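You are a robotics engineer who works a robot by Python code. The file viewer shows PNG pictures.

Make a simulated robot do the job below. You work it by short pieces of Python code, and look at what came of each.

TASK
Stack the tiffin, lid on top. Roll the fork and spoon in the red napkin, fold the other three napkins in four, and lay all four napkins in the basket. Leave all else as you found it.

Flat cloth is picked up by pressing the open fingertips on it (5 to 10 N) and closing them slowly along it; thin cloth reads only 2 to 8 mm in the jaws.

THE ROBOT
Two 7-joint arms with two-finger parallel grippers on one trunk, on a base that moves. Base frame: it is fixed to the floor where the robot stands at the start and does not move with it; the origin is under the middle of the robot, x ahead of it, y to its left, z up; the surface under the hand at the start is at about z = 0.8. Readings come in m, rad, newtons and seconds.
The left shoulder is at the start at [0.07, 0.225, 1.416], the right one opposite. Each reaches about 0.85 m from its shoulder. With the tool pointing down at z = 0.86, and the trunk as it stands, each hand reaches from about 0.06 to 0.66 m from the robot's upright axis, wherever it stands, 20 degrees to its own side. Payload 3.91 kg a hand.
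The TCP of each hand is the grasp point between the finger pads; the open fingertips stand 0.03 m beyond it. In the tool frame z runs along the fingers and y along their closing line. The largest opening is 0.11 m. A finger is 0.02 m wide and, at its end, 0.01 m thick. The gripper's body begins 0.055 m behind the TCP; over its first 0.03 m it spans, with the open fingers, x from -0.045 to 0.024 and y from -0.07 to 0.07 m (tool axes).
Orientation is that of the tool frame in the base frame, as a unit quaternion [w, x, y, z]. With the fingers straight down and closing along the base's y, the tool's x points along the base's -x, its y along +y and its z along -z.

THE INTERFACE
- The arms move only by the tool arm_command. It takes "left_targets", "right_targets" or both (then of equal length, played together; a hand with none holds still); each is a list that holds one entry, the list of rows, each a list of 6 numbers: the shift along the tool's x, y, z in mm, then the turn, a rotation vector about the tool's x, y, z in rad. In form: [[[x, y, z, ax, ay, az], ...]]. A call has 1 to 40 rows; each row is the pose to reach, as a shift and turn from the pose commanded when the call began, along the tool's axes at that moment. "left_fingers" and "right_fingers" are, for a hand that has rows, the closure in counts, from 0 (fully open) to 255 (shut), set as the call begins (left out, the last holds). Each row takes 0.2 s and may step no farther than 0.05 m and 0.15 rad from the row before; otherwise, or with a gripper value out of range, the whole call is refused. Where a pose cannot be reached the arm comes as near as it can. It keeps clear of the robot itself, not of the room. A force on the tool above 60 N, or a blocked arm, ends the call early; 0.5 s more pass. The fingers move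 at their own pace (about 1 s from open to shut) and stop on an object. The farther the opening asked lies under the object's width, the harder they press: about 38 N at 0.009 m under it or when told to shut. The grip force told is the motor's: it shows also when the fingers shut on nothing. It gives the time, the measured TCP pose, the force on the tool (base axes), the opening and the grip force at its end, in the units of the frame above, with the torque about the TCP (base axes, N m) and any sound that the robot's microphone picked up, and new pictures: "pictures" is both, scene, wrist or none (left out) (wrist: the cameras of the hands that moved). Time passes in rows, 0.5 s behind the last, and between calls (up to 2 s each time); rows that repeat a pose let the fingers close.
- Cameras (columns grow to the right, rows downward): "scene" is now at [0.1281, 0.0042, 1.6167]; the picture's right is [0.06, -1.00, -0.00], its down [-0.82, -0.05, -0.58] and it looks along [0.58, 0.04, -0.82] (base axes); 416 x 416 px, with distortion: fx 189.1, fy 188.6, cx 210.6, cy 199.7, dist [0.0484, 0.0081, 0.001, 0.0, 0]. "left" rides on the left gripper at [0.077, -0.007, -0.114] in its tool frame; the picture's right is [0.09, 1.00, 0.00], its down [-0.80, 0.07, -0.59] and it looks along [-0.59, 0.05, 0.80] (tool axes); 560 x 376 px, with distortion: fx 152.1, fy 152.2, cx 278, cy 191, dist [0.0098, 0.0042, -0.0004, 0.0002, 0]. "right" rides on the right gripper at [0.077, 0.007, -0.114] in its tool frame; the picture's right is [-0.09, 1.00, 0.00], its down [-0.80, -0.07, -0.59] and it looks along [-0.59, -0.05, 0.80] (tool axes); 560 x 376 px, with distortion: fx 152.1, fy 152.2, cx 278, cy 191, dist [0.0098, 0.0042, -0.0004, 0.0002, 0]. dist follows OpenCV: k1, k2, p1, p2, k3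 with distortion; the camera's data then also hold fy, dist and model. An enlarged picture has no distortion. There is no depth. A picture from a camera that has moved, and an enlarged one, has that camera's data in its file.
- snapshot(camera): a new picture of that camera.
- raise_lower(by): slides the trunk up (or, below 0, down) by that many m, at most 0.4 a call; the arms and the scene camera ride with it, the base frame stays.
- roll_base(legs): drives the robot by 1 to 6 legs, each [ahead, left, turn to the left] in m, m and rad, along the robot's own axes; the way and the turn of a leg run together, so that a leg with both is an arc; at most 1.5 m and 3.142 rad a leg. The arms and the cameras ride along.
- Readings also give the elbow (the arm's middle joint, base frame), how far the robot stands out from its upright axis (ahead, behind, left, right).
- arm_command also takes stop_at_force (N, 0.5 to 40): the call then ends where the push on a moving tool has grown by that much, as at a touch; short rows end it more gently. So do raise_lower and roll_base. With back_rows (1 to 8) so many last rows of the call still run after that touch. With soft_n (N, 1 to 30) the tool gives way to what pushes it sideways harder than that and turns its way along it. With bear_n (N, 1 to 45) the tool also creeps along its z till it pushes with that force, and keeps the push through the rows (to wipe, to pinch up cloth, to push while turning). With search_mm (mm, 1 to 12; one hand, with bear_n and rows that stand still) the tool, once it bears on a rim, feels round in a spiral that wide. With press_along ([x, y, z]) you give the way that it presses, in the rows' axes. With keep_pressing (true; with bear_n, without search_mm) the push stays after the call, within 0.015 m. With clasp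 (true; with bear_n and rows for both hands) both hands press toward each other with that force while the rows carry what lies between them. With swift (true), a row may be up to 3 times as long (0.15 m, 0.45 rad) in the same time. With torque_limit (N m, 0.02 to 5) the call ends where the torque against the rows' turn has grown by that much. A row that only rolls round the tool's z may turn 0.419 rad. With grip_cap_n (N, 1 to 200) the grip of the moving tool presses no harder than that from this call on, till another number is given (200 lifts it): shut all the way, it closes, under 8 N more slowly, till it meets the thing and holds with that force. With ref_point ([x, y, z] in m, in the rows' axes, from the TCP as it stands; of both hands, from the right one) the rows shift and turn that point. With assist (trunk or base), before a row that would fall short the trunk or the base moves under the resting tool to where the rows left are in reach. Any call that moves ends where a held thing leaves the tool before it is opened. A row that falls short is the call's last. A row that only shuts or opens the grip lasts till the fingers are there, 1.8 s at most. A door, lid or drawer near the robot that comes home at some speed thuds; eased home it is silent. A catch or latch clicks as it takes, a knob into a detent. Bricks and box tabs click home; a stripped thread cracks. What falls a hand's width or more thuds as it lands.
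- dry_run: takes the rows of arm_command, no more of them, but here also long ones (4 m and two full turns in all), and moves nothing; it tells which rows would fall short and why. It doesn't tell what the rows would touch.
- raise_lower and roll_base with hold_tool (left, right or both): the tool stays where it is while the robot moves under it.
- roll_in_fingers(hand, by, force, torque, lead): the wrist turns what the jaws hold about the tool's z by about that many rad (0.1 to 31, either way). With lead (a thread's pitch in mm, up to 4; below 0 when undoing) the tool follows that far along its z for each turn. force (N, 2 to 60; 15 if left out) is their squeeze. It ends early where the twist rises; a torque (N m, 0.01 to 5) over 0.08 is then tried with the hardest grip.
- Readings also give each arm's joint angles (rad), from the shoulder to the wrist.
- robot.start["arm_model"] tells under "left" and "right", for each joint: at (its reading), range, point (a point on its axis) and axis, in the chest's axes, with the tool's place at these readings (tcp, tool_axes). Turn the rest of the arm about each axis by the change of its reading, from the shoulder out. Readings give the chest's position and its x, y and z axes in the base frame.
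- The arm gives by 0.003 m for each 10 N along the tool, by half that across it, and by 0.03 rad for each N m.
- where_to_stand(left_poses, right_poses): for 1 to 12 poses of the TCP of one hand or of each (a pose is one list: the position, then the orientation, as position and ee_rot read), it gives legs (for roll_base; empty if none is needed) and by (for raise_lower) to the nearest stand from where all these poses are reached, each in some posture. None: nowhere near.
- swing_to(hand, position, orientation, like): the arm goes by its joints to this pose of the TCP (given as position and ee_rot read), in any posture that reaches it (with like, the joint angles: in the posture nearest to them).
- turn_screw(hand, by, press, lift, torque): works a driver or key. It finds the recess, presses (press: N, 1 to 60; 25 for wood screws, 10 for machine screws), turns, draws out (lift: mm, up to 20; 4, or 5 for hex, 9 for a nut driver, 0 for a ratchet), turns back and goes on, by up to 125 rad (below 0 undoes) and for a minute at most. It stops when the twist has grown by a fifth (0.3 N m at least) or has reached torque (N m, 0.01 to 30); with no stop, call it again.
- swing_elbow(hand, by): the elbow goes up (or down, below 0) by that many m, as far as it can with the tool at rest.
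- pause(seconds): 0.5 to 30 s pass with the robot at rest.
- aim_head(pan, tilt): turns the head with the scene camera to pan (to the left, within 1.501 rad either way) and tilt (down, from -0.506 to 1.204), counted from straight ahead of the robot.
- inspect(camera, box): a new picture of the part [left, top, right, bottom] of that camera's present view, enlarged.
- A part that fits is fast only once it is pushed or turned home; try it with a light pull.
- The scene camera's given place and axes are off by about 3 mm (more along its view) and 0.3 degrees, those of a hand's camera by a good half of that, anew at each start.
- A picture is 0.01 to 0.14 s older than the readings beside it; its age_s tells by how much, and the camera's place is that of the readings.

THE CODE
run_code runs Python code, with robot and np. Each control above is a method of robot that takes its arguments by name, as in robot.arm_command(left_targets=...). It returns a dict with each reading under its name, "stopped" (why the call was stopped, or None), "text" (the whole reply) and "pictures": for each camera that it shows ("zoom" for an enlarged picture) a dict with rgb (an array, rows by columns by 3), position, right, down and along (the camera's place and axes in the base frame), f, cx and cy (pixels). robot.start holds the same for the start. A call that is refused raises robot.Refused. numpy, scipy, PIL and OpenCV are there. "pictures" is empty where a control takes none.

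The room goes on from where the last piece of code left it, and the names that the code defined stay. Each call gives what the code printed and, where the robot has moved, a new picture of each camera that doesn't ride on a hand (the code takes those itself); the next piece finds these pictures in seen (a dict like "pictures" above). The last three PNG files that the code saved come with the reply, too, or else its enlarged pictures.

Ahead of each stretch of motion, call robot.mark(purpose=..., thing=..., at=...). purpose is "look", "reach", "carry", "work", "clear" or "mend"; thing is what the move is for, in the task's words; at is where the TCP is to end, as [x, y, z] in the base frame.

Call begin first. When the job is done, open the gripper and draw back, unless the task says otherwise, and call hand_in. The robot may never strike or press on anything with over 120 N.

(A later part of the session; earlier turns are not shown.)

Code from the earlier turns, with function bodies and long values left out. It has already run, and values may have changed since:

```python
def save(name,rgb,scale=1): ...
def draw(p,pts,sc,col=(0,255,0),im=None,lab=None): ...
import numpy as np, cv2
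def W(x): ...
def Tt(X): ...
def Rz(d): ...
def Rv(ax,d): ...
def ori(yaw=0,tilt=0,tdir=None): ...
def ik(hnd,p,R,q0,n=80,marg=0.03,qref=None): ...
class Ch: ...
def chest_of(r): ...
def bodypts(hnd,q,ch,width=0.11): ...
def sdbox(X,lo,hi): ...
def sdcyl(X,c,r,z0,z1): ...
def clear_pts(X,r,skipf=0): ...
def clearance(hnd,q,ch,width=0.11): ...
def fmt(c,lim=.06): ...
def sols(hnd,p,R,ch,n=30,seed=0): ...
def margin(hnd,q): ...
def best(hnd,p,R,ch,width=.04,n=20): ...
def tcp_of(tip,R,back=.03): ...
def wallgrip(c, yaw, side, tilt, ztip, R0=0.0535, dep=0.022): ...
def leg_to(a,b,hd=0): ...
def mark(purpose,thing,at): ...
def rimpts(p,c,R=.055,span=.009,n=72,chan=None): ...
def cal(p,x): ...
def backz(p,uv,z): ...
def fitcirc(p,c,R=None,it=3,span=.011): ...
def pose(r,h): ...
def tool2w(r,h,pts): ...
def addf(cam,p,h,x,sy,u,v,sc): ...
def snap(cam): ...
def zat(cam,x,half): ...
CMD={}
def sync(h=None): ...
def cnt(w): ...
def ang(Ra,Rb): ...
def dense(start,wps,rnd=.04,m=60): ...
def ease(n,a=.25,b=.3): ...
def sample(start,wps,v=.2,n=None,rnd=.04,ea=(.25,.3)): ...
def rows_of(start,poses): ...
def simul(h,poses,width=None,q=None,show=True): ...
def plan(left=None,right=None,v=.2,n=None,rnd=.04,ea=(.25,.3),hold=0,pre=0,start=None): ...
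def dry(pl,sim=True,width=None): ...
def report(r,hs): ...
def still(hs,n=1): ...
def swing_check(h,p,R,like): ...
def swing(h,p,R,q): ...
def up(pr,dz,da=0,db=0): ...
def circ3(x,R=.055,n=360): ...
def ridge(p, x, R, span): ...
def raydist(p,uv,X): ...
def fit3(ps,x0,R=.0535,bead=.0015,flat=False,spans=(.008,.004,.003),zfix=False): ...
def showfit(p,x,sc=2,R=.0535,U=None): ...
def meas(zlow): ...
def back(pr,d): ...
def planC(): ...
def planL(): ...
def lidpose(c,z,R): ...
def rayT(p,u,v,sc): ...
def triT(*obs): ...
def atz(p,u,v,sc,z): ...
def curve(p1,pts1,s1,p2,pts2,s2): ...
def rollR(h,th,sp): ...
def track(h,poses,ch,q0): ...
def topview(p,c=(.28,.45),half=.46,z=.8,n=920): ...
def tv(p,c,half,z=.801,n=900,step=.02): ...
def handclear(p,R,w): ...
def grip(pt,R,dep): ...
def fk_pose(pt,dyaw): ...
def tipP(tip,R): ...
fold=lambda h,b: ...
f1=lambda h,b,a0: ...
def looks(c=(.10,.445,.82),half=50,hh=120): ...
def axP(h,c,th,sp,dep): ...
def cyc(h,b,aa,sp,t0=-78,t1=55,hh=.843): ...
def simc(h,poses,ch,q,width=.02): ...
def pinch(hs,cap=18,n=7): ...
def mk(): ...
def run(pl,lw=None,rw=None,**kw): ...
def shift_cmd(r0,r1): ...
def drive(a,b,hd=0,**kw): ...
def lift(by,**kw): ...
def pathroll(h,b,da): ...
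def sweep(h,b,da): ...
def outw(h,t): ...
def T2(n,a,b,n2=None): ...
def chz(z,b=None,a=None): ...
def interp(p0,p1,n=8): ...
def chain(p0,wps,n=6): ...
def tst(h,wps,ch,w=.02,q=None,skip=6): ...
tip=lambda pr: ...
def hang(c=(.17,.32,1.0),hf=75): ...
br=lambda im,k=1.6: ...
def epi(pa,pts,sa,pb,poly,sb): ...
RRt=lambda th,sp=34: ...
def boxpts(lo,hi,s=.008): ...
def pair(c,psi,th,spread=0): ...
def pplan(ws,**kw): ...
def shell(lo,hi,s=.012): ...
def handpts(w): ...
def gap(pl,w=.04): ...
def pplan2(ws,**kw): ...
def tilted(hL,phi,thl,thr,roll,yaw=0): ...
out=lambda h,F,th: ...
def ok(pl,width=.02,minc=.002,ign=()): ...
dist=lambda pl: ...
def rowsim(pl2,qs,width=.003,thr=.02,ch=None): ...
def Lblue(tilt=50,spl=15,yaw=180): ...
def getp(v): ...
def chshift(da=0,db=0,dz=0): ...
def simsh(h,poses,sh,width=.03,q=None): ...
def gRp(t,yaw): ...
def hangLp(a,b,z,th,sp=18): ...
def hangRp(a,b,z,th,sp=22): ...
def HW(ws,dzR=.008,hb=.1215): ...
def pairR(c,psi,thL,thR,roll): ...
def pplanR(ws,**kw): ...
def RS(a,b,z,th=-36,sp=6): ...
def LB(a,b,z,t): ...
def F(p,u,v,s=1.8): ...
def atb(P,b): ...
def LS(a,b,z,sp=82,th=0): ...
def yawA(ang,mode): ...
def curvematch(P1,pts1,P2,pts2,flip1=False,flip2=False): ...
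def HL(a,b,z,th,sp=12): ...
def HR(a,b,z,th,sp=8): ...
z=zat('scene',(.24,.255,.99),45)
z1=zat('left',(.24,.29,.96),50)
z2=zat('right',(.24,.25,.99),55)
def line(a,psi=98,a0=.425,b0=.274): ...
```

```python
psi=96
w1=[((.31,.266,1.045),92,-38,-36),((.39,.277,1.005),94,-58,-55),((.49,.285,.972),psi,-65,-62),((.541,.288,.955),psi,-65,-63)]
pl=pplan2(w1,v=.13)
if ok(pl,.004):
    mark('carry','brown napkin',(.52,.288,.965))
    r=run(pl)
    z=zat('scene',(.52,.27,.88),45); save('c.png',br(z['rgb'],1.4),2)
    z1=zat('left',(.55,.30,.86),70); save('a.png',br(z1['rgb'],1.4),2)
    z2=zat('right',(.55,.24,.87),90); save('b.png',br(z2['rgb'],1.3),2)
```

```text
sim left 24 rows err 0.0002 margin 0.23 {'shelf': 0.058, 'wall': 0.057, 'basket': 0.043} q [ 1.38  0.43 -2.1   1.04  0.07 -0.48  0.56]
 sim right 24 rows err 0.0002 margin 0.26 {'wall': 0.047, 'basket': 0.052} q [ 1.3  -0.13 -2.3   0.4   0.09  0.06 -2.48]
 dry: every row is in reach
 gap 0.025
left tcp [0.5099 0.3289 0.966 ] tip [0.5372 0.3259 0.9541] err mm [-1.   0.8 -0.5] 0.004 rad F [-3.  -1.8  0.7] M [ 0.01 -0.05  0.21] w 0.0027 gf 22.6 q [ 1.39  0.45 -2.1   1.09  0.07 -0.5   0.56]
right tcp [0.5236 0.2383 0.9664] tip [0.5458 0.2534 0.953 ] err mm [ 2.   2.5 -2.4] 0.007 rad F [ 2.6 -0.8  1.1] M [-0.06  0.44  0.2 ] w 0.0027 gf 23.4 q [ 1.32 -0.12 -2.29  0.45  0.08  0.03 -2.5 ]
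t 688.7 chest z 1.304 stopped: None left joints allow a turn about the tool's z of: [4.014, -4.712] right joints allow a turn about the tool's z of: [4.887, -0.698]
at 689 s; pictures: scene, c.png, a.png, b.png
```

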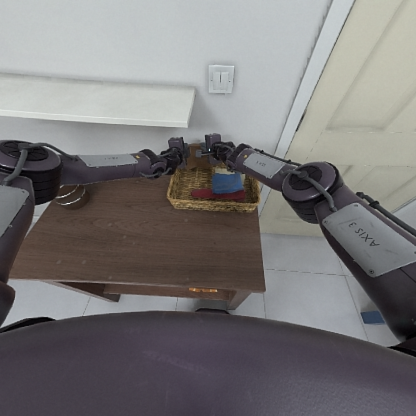

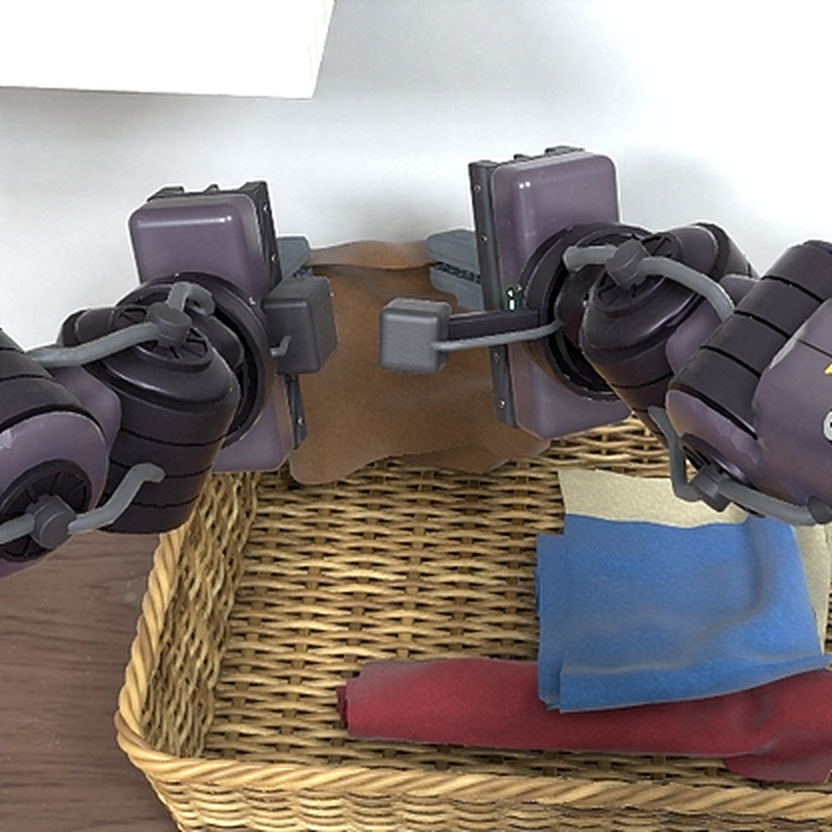

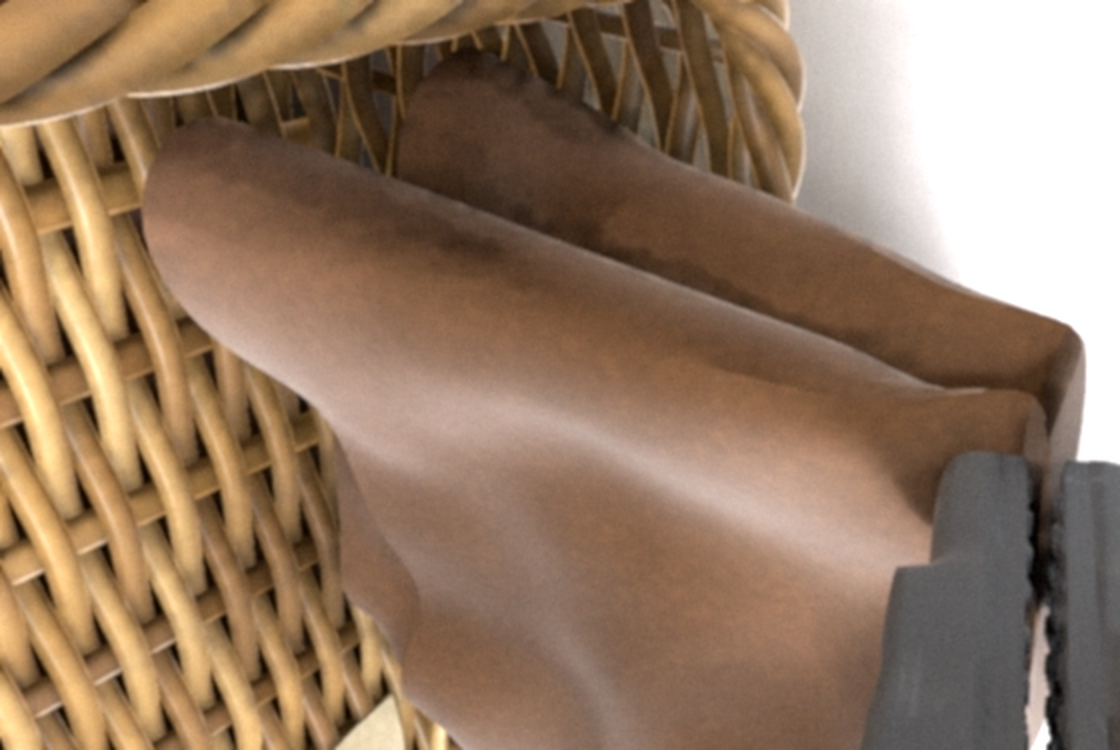

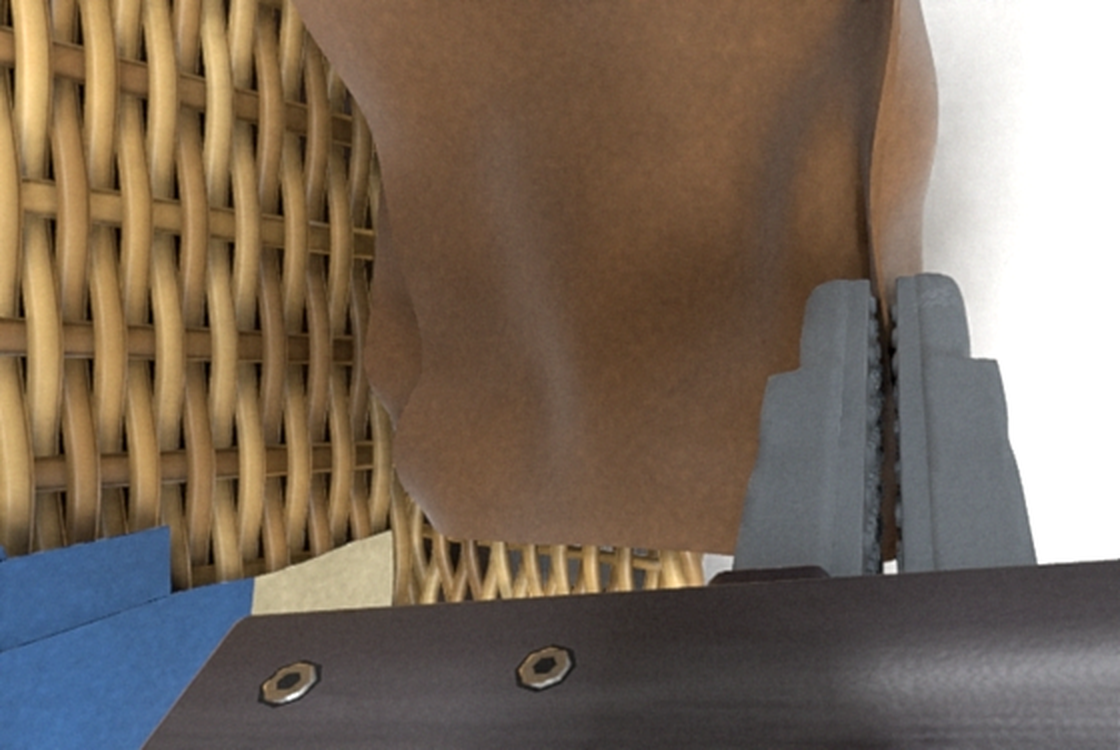

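```python
print('near-left', triT((z,306,480,2),(z1,175,150,2)))
print('mid', triT((z,482,473,2),(z2,368,365,2)), triT((z,482,473,2),(z1,345,595,2)))
print('right corner', triT((z,547,442,2),(z2,438,538,2)))
for zz in (.82,.83,.84): print(zz,'far-left',atz(z1,440,70,2,zz))
print('beige corner',triT((z,558,470,2),(z2,392,531,2)))
print('blue corner',triT((z,537,534,2),(z2,166,527,2)))
print('roll far edge',[atz(z,u,v,2,.822) for u,v in [(365,662),(450,658),(530,660)]])
```

```text
near-left (array([0.5242, 0.3305, 0.8196]), [0.0005, 0.0005])
mid (array([0.5466, 0.2386, 0.8074]), [0.0001, 0.0001]) (array([0.5387, 0.2377, 0.8158]), [0.0001, 0.0001])
right corner (array([0.5396, 0.2021, 0.8417]), [0.0016, 0.0016])
0.82 far-left [0.5734 0.3329 0.82  ]
0.83 far-left [0.5637 0.3377 0.83  ]
0.84 far-left [0.5541 0.3425 0.84  ]
beige corner (array([0.5522, 0.197 , 0.8076]), [0.0006, 0.0006])
blue corner (array([0.4993, 0.2053, 0.8131]), [0.0005, 0.0005])
roll far edge [array([0.4009, 0.2845, 0.822 ]), array([0.4061, 0.2431, 0.822 ]), array([0.4074, 0.2038, 0.822 ])]
at 689 s; pictures: none, as the robot has not moved
```

```python
w2=[((.529,.287,.937),psi,-61,-60),((.505,.284,.924),psi,-54,-54),((.475,.280,.904),psi,-45,-45),((.443,.276,.872),psi,-35,-35),((.418,.273,.839),psi,-26,-26)]
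pl=pplan2(w2,v=.075)
g=ok(pl,.004,.008); print(g)
if g:
    mark('carry','brown napkin',(.405,.273,.865))
    r=run(pl)
    z=zat('scene',(.47,.27,.82),40); save('c.png',br(z['rgb'],1.4),2)
    z1=zat('left',(.48,.30,.815),100); save('a.png',br(z1['rgb'],1.6),2)
    z2=zat('right',(.48,.25,.815),110); save('b.png',br(z2['rgb'],1.4),2)
```

```text
sim left 20 rows err 0.0002 margin 0.47 {'table': 0.031, 'shelf': 0.057, 'wall': 0.06, 'basket': 0.012} q [ 1.35  0.44 -1.95  1.1  -0.59 -0.17  0.81]
 sim right 20 rows err 0.0002 margin 0.27 {'table': 0.032, 'wall': 0.049, 'basket': 0.024} q [ 1.34 -0.07 -2.26  0.61 -0.32  0.35 -2.31]
 dry: every row is in reach
 gap 0.025
True
left tcp [0.4013 0.3143 0.8638] tip [0.4154 0.31   0.8377] err mm [ 0.6 -0.1 -0.4] 0.008 rad F [-0.1 -2.  -0.5] M [0.09 0.07 0.23] w 0.0027 gf 21.9 q [ 1.36  0.45 -1.95  1.13 -0.58 -0.19  0.82]
right tcp [0.4104 0.222  0.865 ] tip [0.4201 0.2358 0.8402] err mm [-1.4 -0.3  0.1] 0.004 rad F [ 3.2  0.  -0.7] M [0.27 0.41 0.32] w 0.0027 gf 23.1 q [ 1.36 -0.04 -2.25  0.67 -0.32  0.32 -2.3 ]
t 694.0 chest z 1.3039 stopped: None left joints allow a turn about the tool's z of: [4.189, -4.538] right joints allow a turn about the tool's z of: [5.934, -0.873]
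at 694 s; pictures: scene, c.png, a.png, b.png
```

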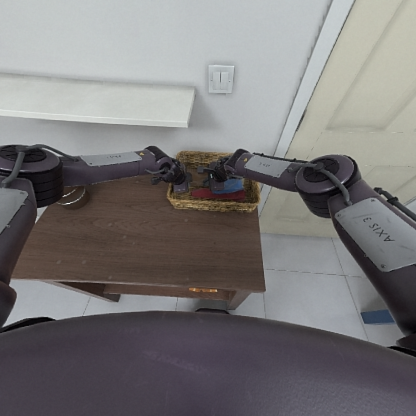

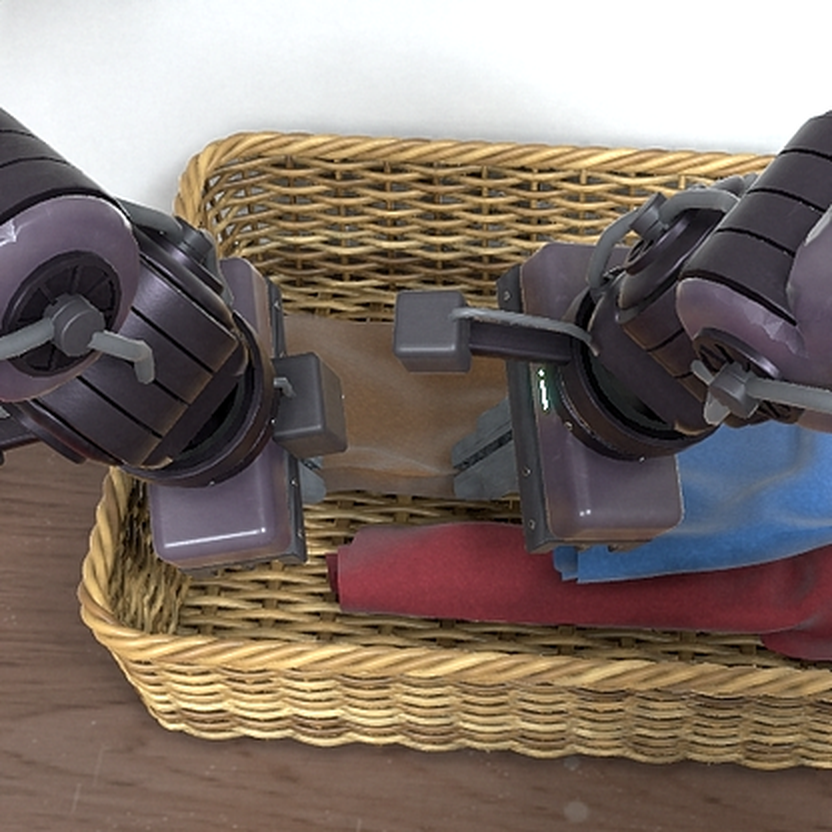

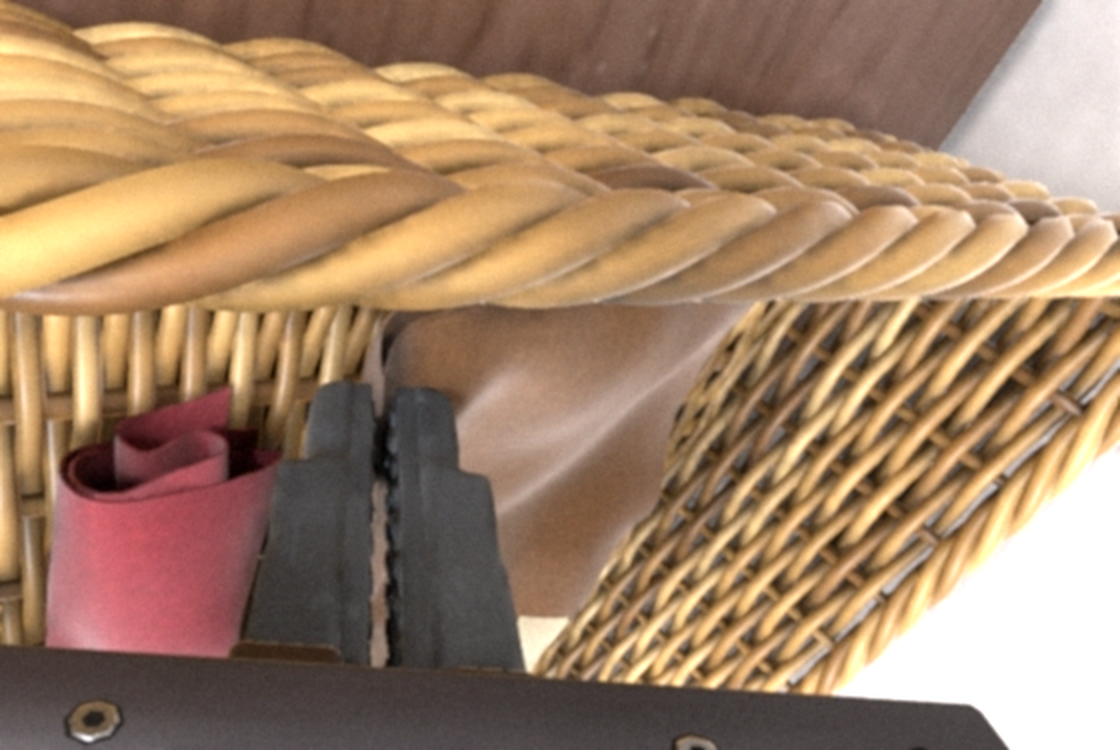

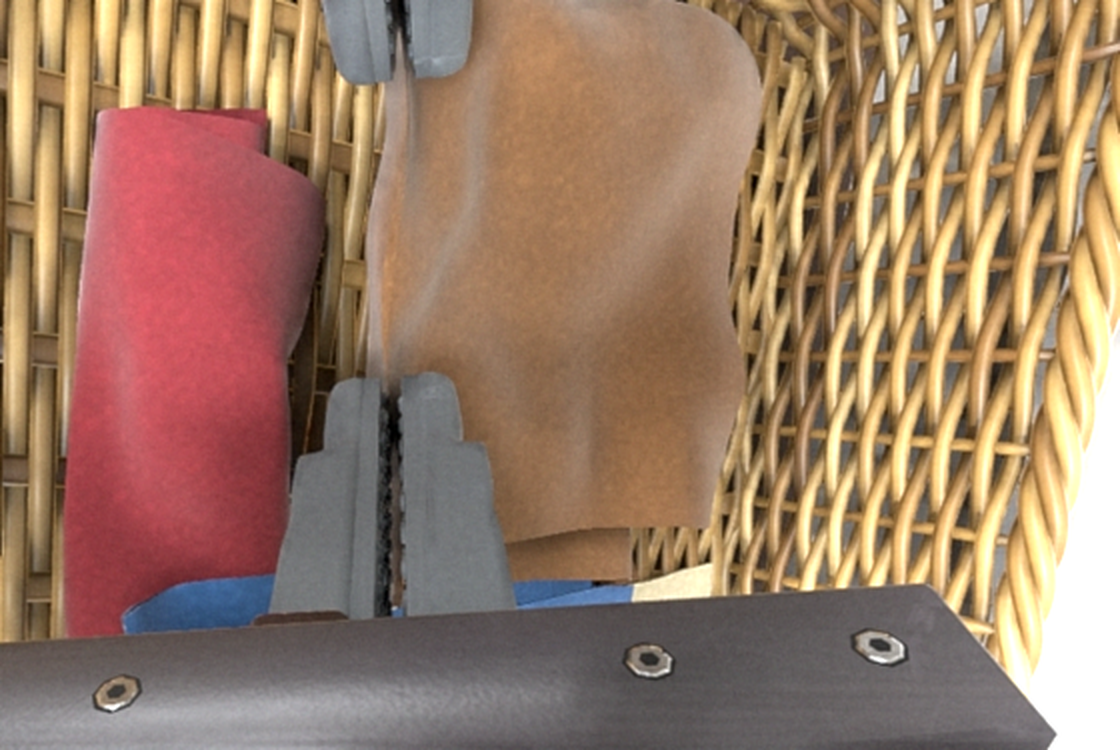

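```python
for nm,(u,v) in dict(topR=(710,526),botR=(630,579),botR2=(630,530),topL=(755,60),mid=(730,280),beige=(712,563)).items():
    print(nm,[np.round(atz(z2,u,v,2,zz),3) for zz in (.81,.82,.83)])
print([np.round(atz(z,u,v,2,zz),3) for u,v in [(290,314),(390,323)] for zz in (.81,.82,.83)])
print('roll',[np.round(atz(z2,u,v,2,.82),3) for u,v in [(325,200),(287,380)]])
```

```text
topR [array([0.547, 0.209, 0.81 ]), array([0.536, 0.211, 0.82 ]), array([0.525, 0.212, 0.83 ])]
botR [array([0.517, 0.192, 0.81 ]), array([0.508, 0.195, 0.82 ]), array([0.499, 0.197, 0.83 ])]
botR2 [array([0.514, 0.207, 0.81 ]), array([0.505, 0.209, 0.82 ]), array([0.497, 0.211, 0.83 ])]
topL [array([0.536, 0.344, 0.81 ]), array([0.525, 0.338, 0.82 ]), array([0.515, 0.332, 0.83 ])]
mid [array([0.539, 0.284, 0.81 ]), array([0.529, 0.281, 0.82 ]), array([0.518, 0.278, 0.83 ])]
beige [array([0.55 , 0.197, 0.81 ]), array([0.539, 0.199, 0.82 ]), array([0.528, 0.202, 0.83 ])]
[array([0.538, 0.335, 0.81 ]), array([0.529, 0.332, 0.82 ]), array([0.519, 0.33 , 0.83 ]), array([0.536, 0.286, 0.81 ]), array([0.526, 0.284, 0.82 ]), array([0.516, 0.283, 0.83 ])]
roll [array([0.408, 0.28 , 0.82 ]), array([0.402, 0.241, 0.82 ])]
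at 694 s; pictures: none, as the robot has not moved
```

```python
pl=pplan2([((.416,.2725,.835),psi,-26,-26)],n=2,hold=3)
print(len(pl['left']))
g=ok(pl,.016,.008)
if g:
    mark('clear','brown napkin',(.335,.262,1.02))
    r=run(pl,lw=.016,rw=.016)
    pl=pplan2([((.408,.2715,.857),psi,-25,-25),((.385,.268,.935),psi,-22,-22),((.34,.262,.99),psi,-18,-18)],v=.10)
    if ok(pl,.016,.008):
        r=run(pl)
    z=zat('scene',(.47,.25,.82),45); save('c.png',br(z['rgb'],1.4),2)
    z1=zat('left',(.48,.28,.815),70); save('a.png',br(z1['rgb'],1.6),2)
    z2=zat('right',(.48,.26,.815),70); save('b.png',br(z2['rgb'],1.4),2)
```

```text
5
 sim left 5 rows err 0.0001 margin 0.61 {'table': 0.025, 'shelf': 0.059, 'basket': 0.01} q [ 1.34  0.44 -1.95  1.1  -0.58 -0.17  0.81]
 sim right 5 rows err 0.0000 margin 0.30 {'table': 0.025, 'basket': 0.017} q [ 1.33 -0.07 -2.26  0.61 -0.32  0.35 -2.31]
 dry: every row is in reach
 gap 0.025
left tcp [0.399  0.3138 0.8597] tip [0.4129 0.3093 0.8335] err mm [ 0.3 -0.2 -0.5] 0.004 rad F [-0.4 -1.1 -0.7] M [0.07 0.01 0.22] w 0.0158 gf 0.1 q [ 1.35  0.45 -1.95  1.12 -0.58 -0.18  0.81]
right tcp [0.4095 0.2214 0.8611] tip [0.4192 0.2352 0.8363] err mm [-0.3 -0.3  0.2] 0.005 rad F [ 2.6 -0.2  0.8] M [0.15 0.39 0.2 ] w 0.0157 gf 0.0 q [ 1.35 -0.05 -2.25  0.66 -0.32  0.32 -2.31]
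t 695.1 chest z 1.3039 stopped: None left joints allow a turn about the tool's z of: [4.189, -4.363] right joints allow a turn about the tool's z of: [5.934, -0.873]
 sim left 12 rows err 0.0002 margin 0.43 {'table': 0.031, 'shelf': 0.033, 'basket': 0.009} q [ 1.64  0.65 -1.81  1.59 -1.04 -0.13  1.07]
 sim right 12 rows err 0.0001 margin 0.31 {'table': 0.032, 'basket': 0.024} q [ 1.78  0.23 -2.11  1.33 -0.6   0.28 -2.12]
 dry: every row is in reach
 gap 0.025
left tcp [0.3267 0.3037 1.0164] tip [0.337  0.2988 0.9886] err mm [ 0.4 -0.1 -0.3] 0.006 rad F [ 0.4  0.2 -1. ] M [-0.12  0.14 -0.09] w 0.0158 gf 0.1 q [ 1.64  0.67 -1.8   1.61 -1.04 -0.14  1.08]
right tcp [0.337  0.2114 1.0176] tip [0.3431 0.2249 0.9915] err mm [-0.5 -0.2  0.3] 0.005 rad F [ 2.5 -1.9 -0.5] M [0.52 0.31 0.23] w 0.0157 gf 0.1 q [ 1.75  0.26 -2.05  1.35 -0.65  0.24 -2.15]
t 698.6 chest z 1.3035 stopped: None left joints allow a turn about the tool's z of: [4.363, -2.094] right joints allow a turn about the tool's z of: [5.934, -1.222]
at 699 s; pictures: scene, c.png, a.png, b.png
```

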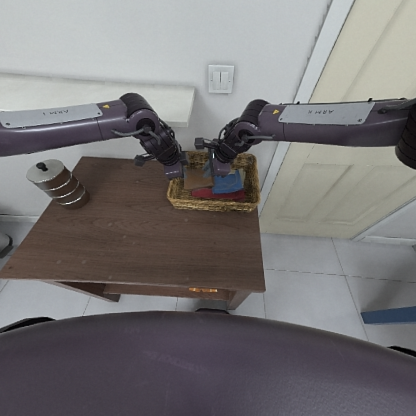

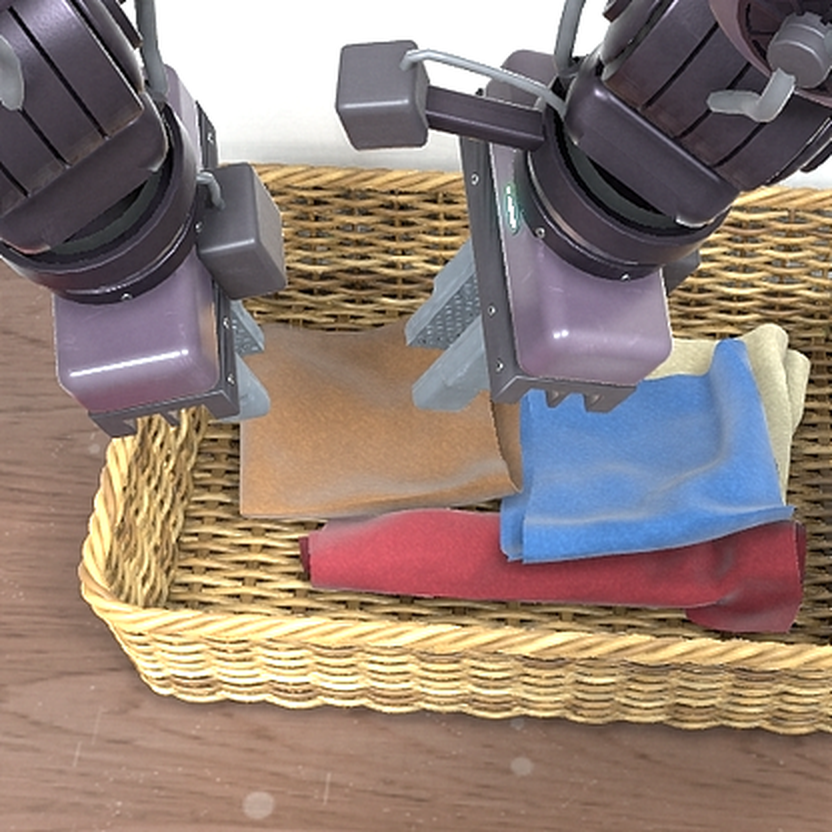

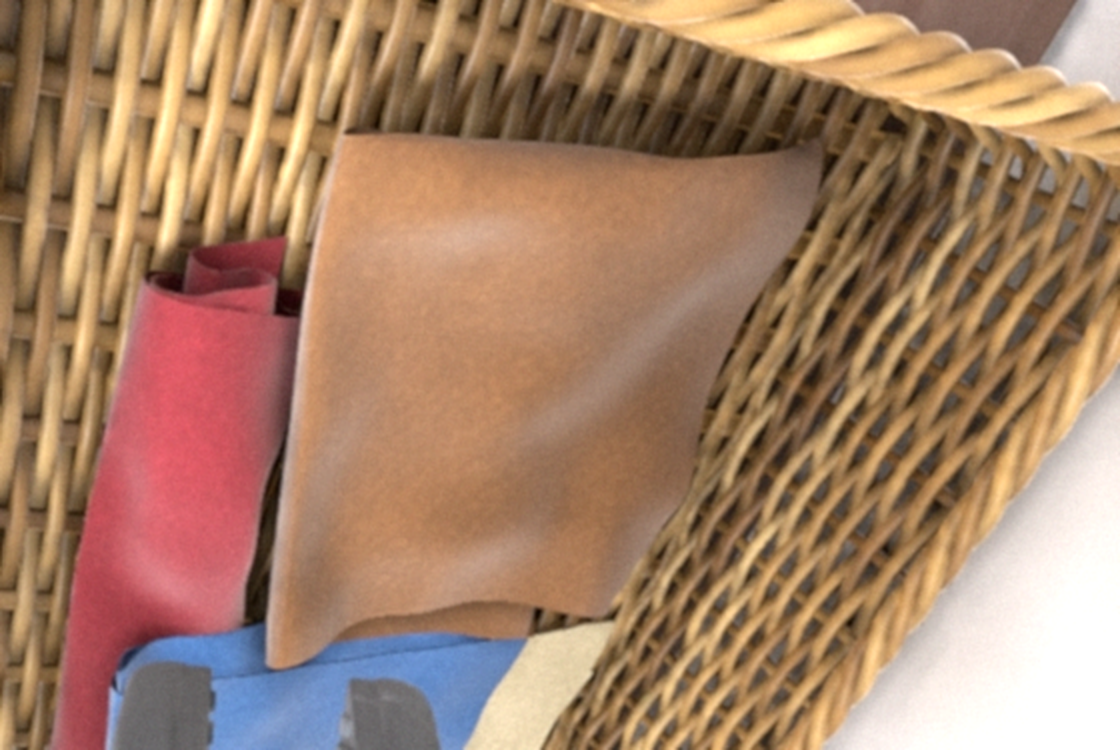

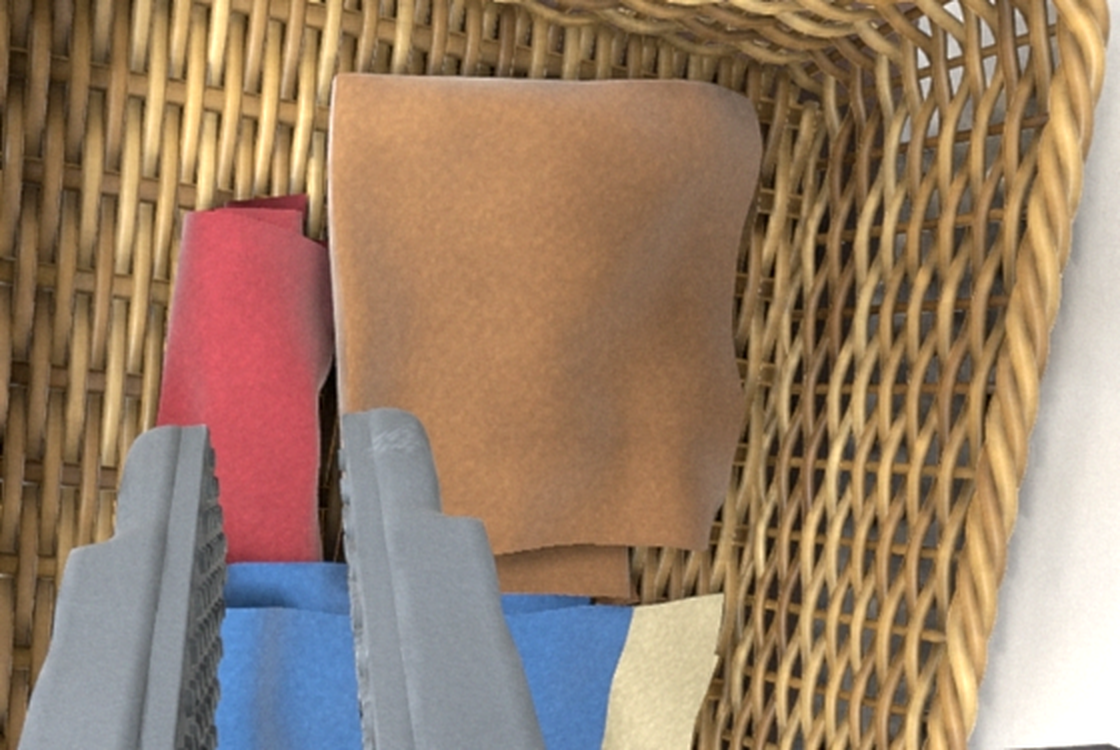

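```python
print('near-left',triT((z,241,513,2),(z1,343,137,2),(z2,335,77,2)))
print('near-right',triT((z,520,491,2),(z1,272,667,2)))
print('far-right top',triT((z1,603,615,2),(z2,705,550,2)))
print('far-right bottom',triT((z1,528,637,2),(z2,632,597,2)))
print('far-left',triT((z1,818,160,2),(z2,755,112,2)))
print('beige',triT((z1,612,621,2),(z2,722,594,2)))
print('roll tip',triT((z1,285,238,2),(z2,306,195,2)))
zz=zat('left',(.47,.21,.82),30); save('a.png',br(zz['rgb'],1.6),2)
zz2=zat('left',(.41,.28,.82),35); save('b.png',br(zz2['rgb'],1.6),2)
zz3=zat('scene',(.45,.23,.82),16); save('c.png',br(zz3['rgb'],1.5),2)
```

```text
near-left (array([0.3965, 0.326 , 0.8242]), [0.0008, 0.0003, 0.0007])
near-right (array([0.4149, 0.1905, 0.8314]), [0.0011, 0.0011])
far-right top (array([0.5283, 0.2111, 0.8265]), [0.0006, 0.0006])
far-right bottom (array([0.5122, 0.1942, 0.8165]), [0.0003, 0.0003])
far-left (array([0.5319, 0.3416, 0.8122]), [0.0006, 0.0006])
beige (array([0.5508, 0.1963, 0.8076]), [0.0006, 0.0006])
roll tip (array([0.3964, 0.2985, 0.8078]), [0.0004, 0.0004])
at 699 s; pictures: a.png, b.png, c.png
```

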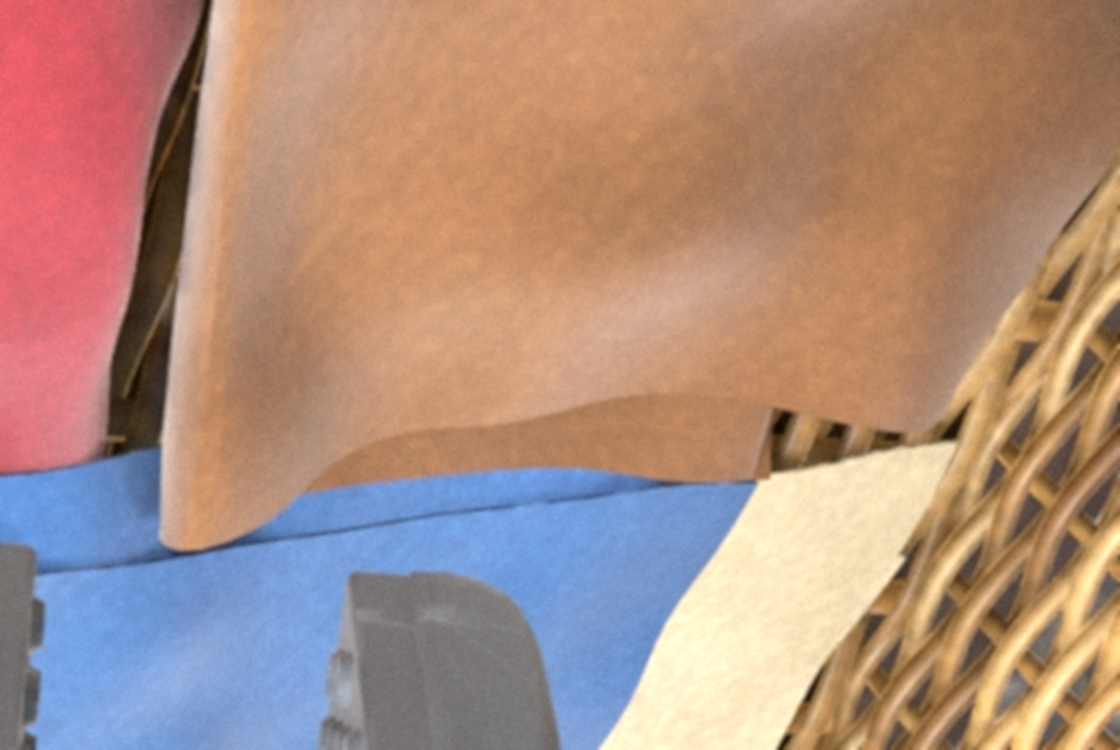

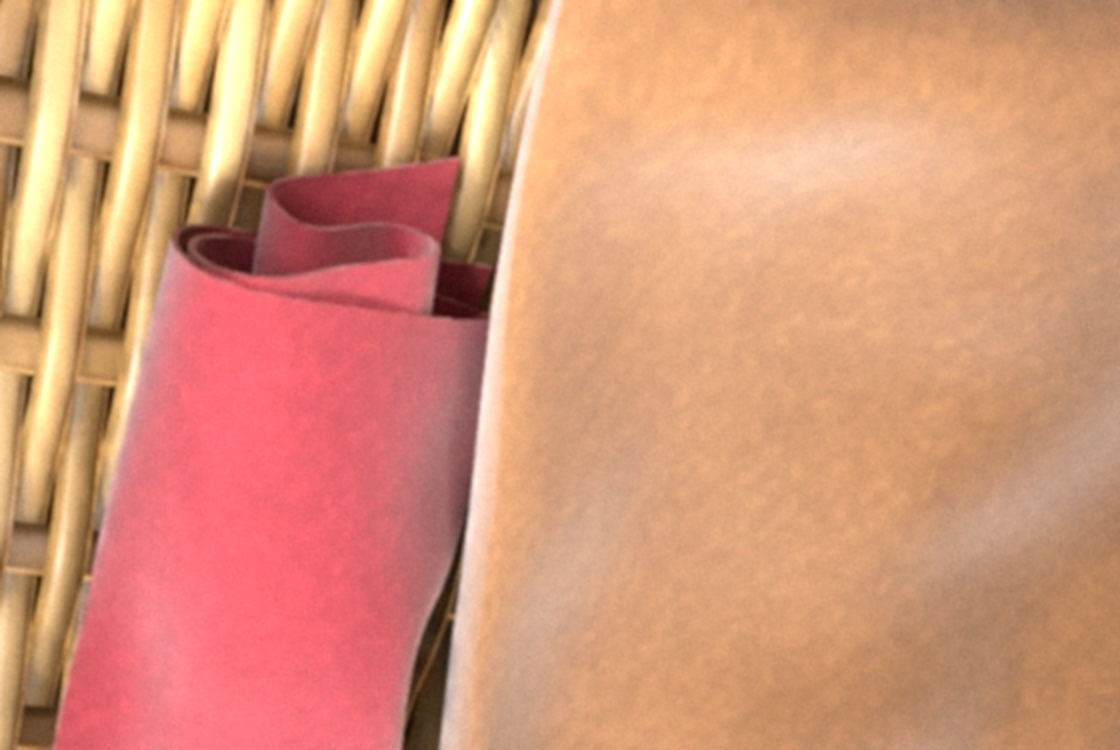

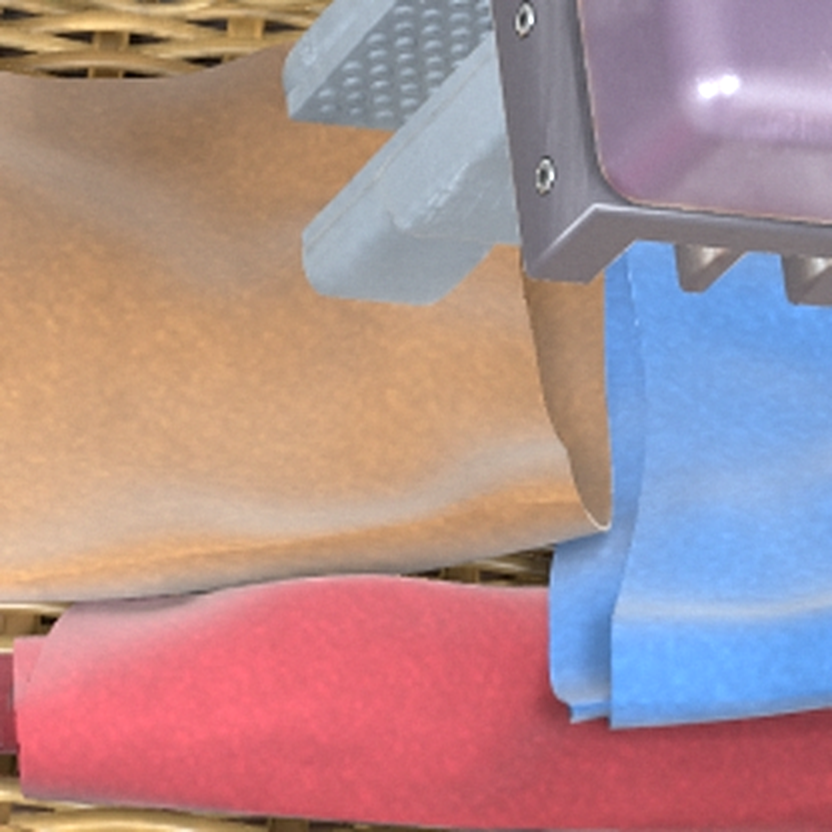

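```python
zz=zat('left',(.45,.12,.82),50); save('a.png',br(zz['rgb'],1.5),2)
zz2=zat('right',(.45,.12,.82),70); save('b.png',br(zz2['rgb'],1.4),2)
zz3=zat('scene',(.45,.11,.82),26); save('c.png',br(zz3['rgb'],1.4),2)
```

```text
at 699 s; pictures: a.png, b.png, c.png
```

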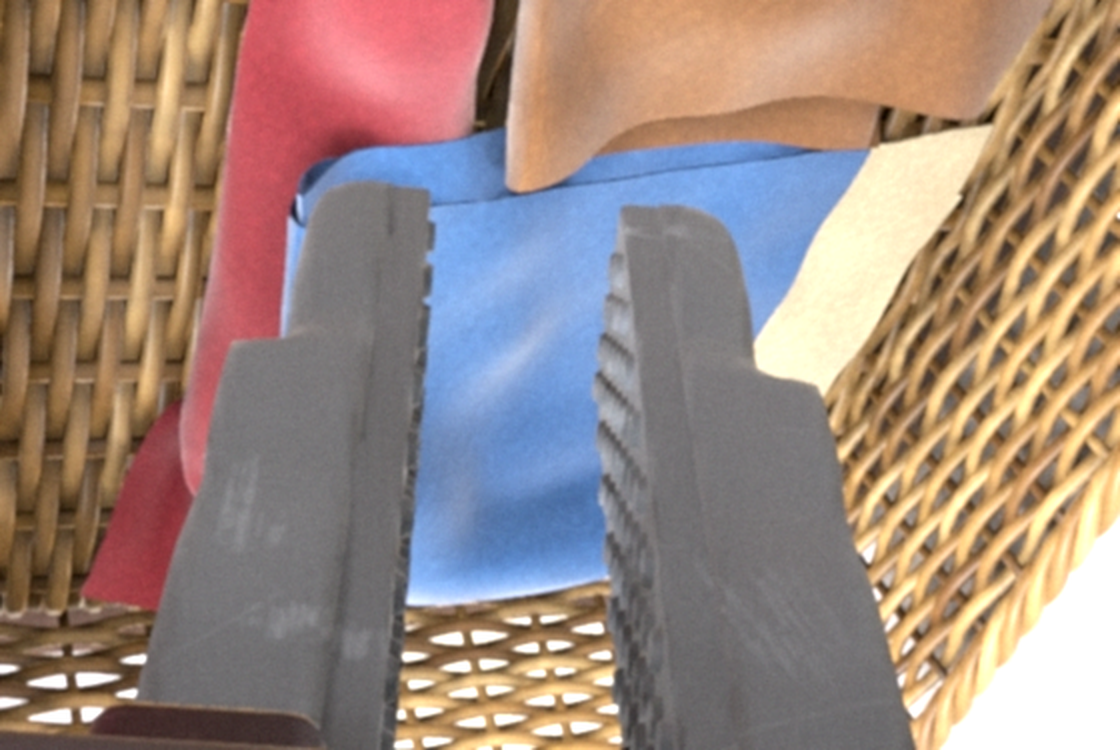

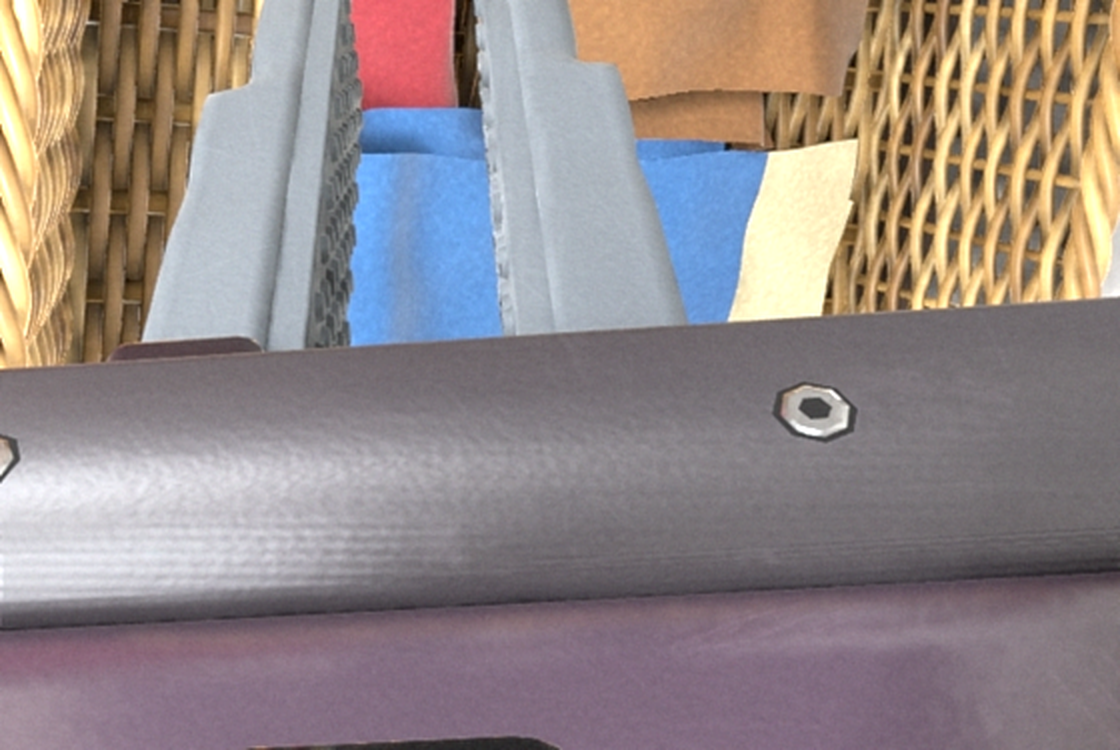

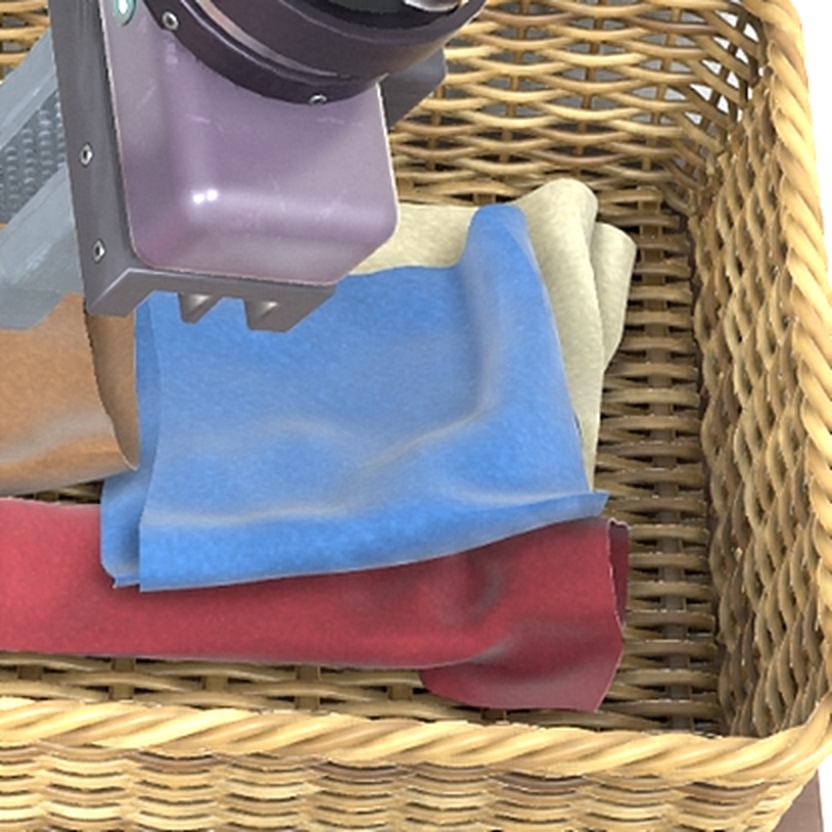

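```python
tl,tr=tip(CMD['left']),tip(CMD['right'])
Ml=Rv([0,1,0],14)@Rz(-4); Mr=Rv([0,1,0],14)@Rz(-4)
pl=plan(left=[tipP(np.array([.25,.33,1.02]),Rv([0,1,0],7)@CMD['left'][1]),tipP(np.array([.13,.42,1.04]),Ml@CMD['left'][1])],
        right=[tipP(np.array([.25,.17,1.02]),Rv([0,1,0],7)@CMD['right'][1]),tipP(np.array([.13,.02,1.04]),Mr@CMD['right'][1])],v=.2)
print([np.round(pl[h][-1][1][:,2],2) for h in pl], [np.round(CMD[h][1][:,2],2) for h in pl])
g=ok(pl,.11,.015); print(g)
```

```text
[array([ 0.09, -0.19, -0.98]), array([ 0.01,  0.43, -0.9 ])] [array([ 0.34, -0.16, -0.93]), array([ 0.2 ,  0.45, -0.87])]
 sim left 10 rows err 0.0002 margin 0.09 {'shelf': 0.029} q [ 1.81  1.31 -1.74  2.22 -1.38  0.12  1.03]
 sim right 10 rows err 0.0002 margin 0.31 {} q [ 2.08  1.14 -2.15  2.21 -0.96  0.31 -2.17]
 dry: every row is in reach
 gap 0.038
True
at 699 s; pictures: scene
```

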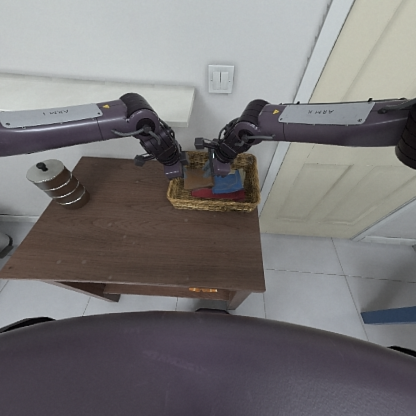

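```python
mark('clear','basket',(.13,.42,1.07))
r=run(pl,lw=.11,rw=.11)
s=snap('scene')
z=zat('scene',(.43,.19,.83),55); save('a.png',br(z['rgb'],1.3),2)
z3=zat('scene',(.32,.789,.90),42); save('b.png',br(z3['rgb'],1.3),2)
save('c.png',br(s['rgb'],1.2),2)
```

```text
left tcp [0.1277 0.4253 1.07  ] tip [0.1305 0.4197 1.0407] err mm [ 0.5 -0.3  0.7] 0.001 rad F [ 1.1 -1.2 -1.1] M [0.01 0.04 0.09] w 0.11 gf 0.1 q [ 1.81  1.32 -1.73  2.23 -1.38  0.12  1.03]
right tcp [0.1287 0.006  1.0667] tip [0.1291 0.019  1.0397] err mm [-0.9 -1.1 -0.4] 0.006 rad F [ 1.6 -0.5 -1.1] M [0.21 0.21 0.09] w 0.1096 gf 0.0 q [ 2.07  1.16 -2.13  2.22 -0.97  0.3  -2.17]
t 701.2 chest z 1.3046 stopped: None left joints allow a turn about the tool's z of: [4.014, -1.92] right joints allow a turn about the tool's z of: [5.236, -0.873]
at 701 s; pictures: scene, a.png, b.png, c.png
```

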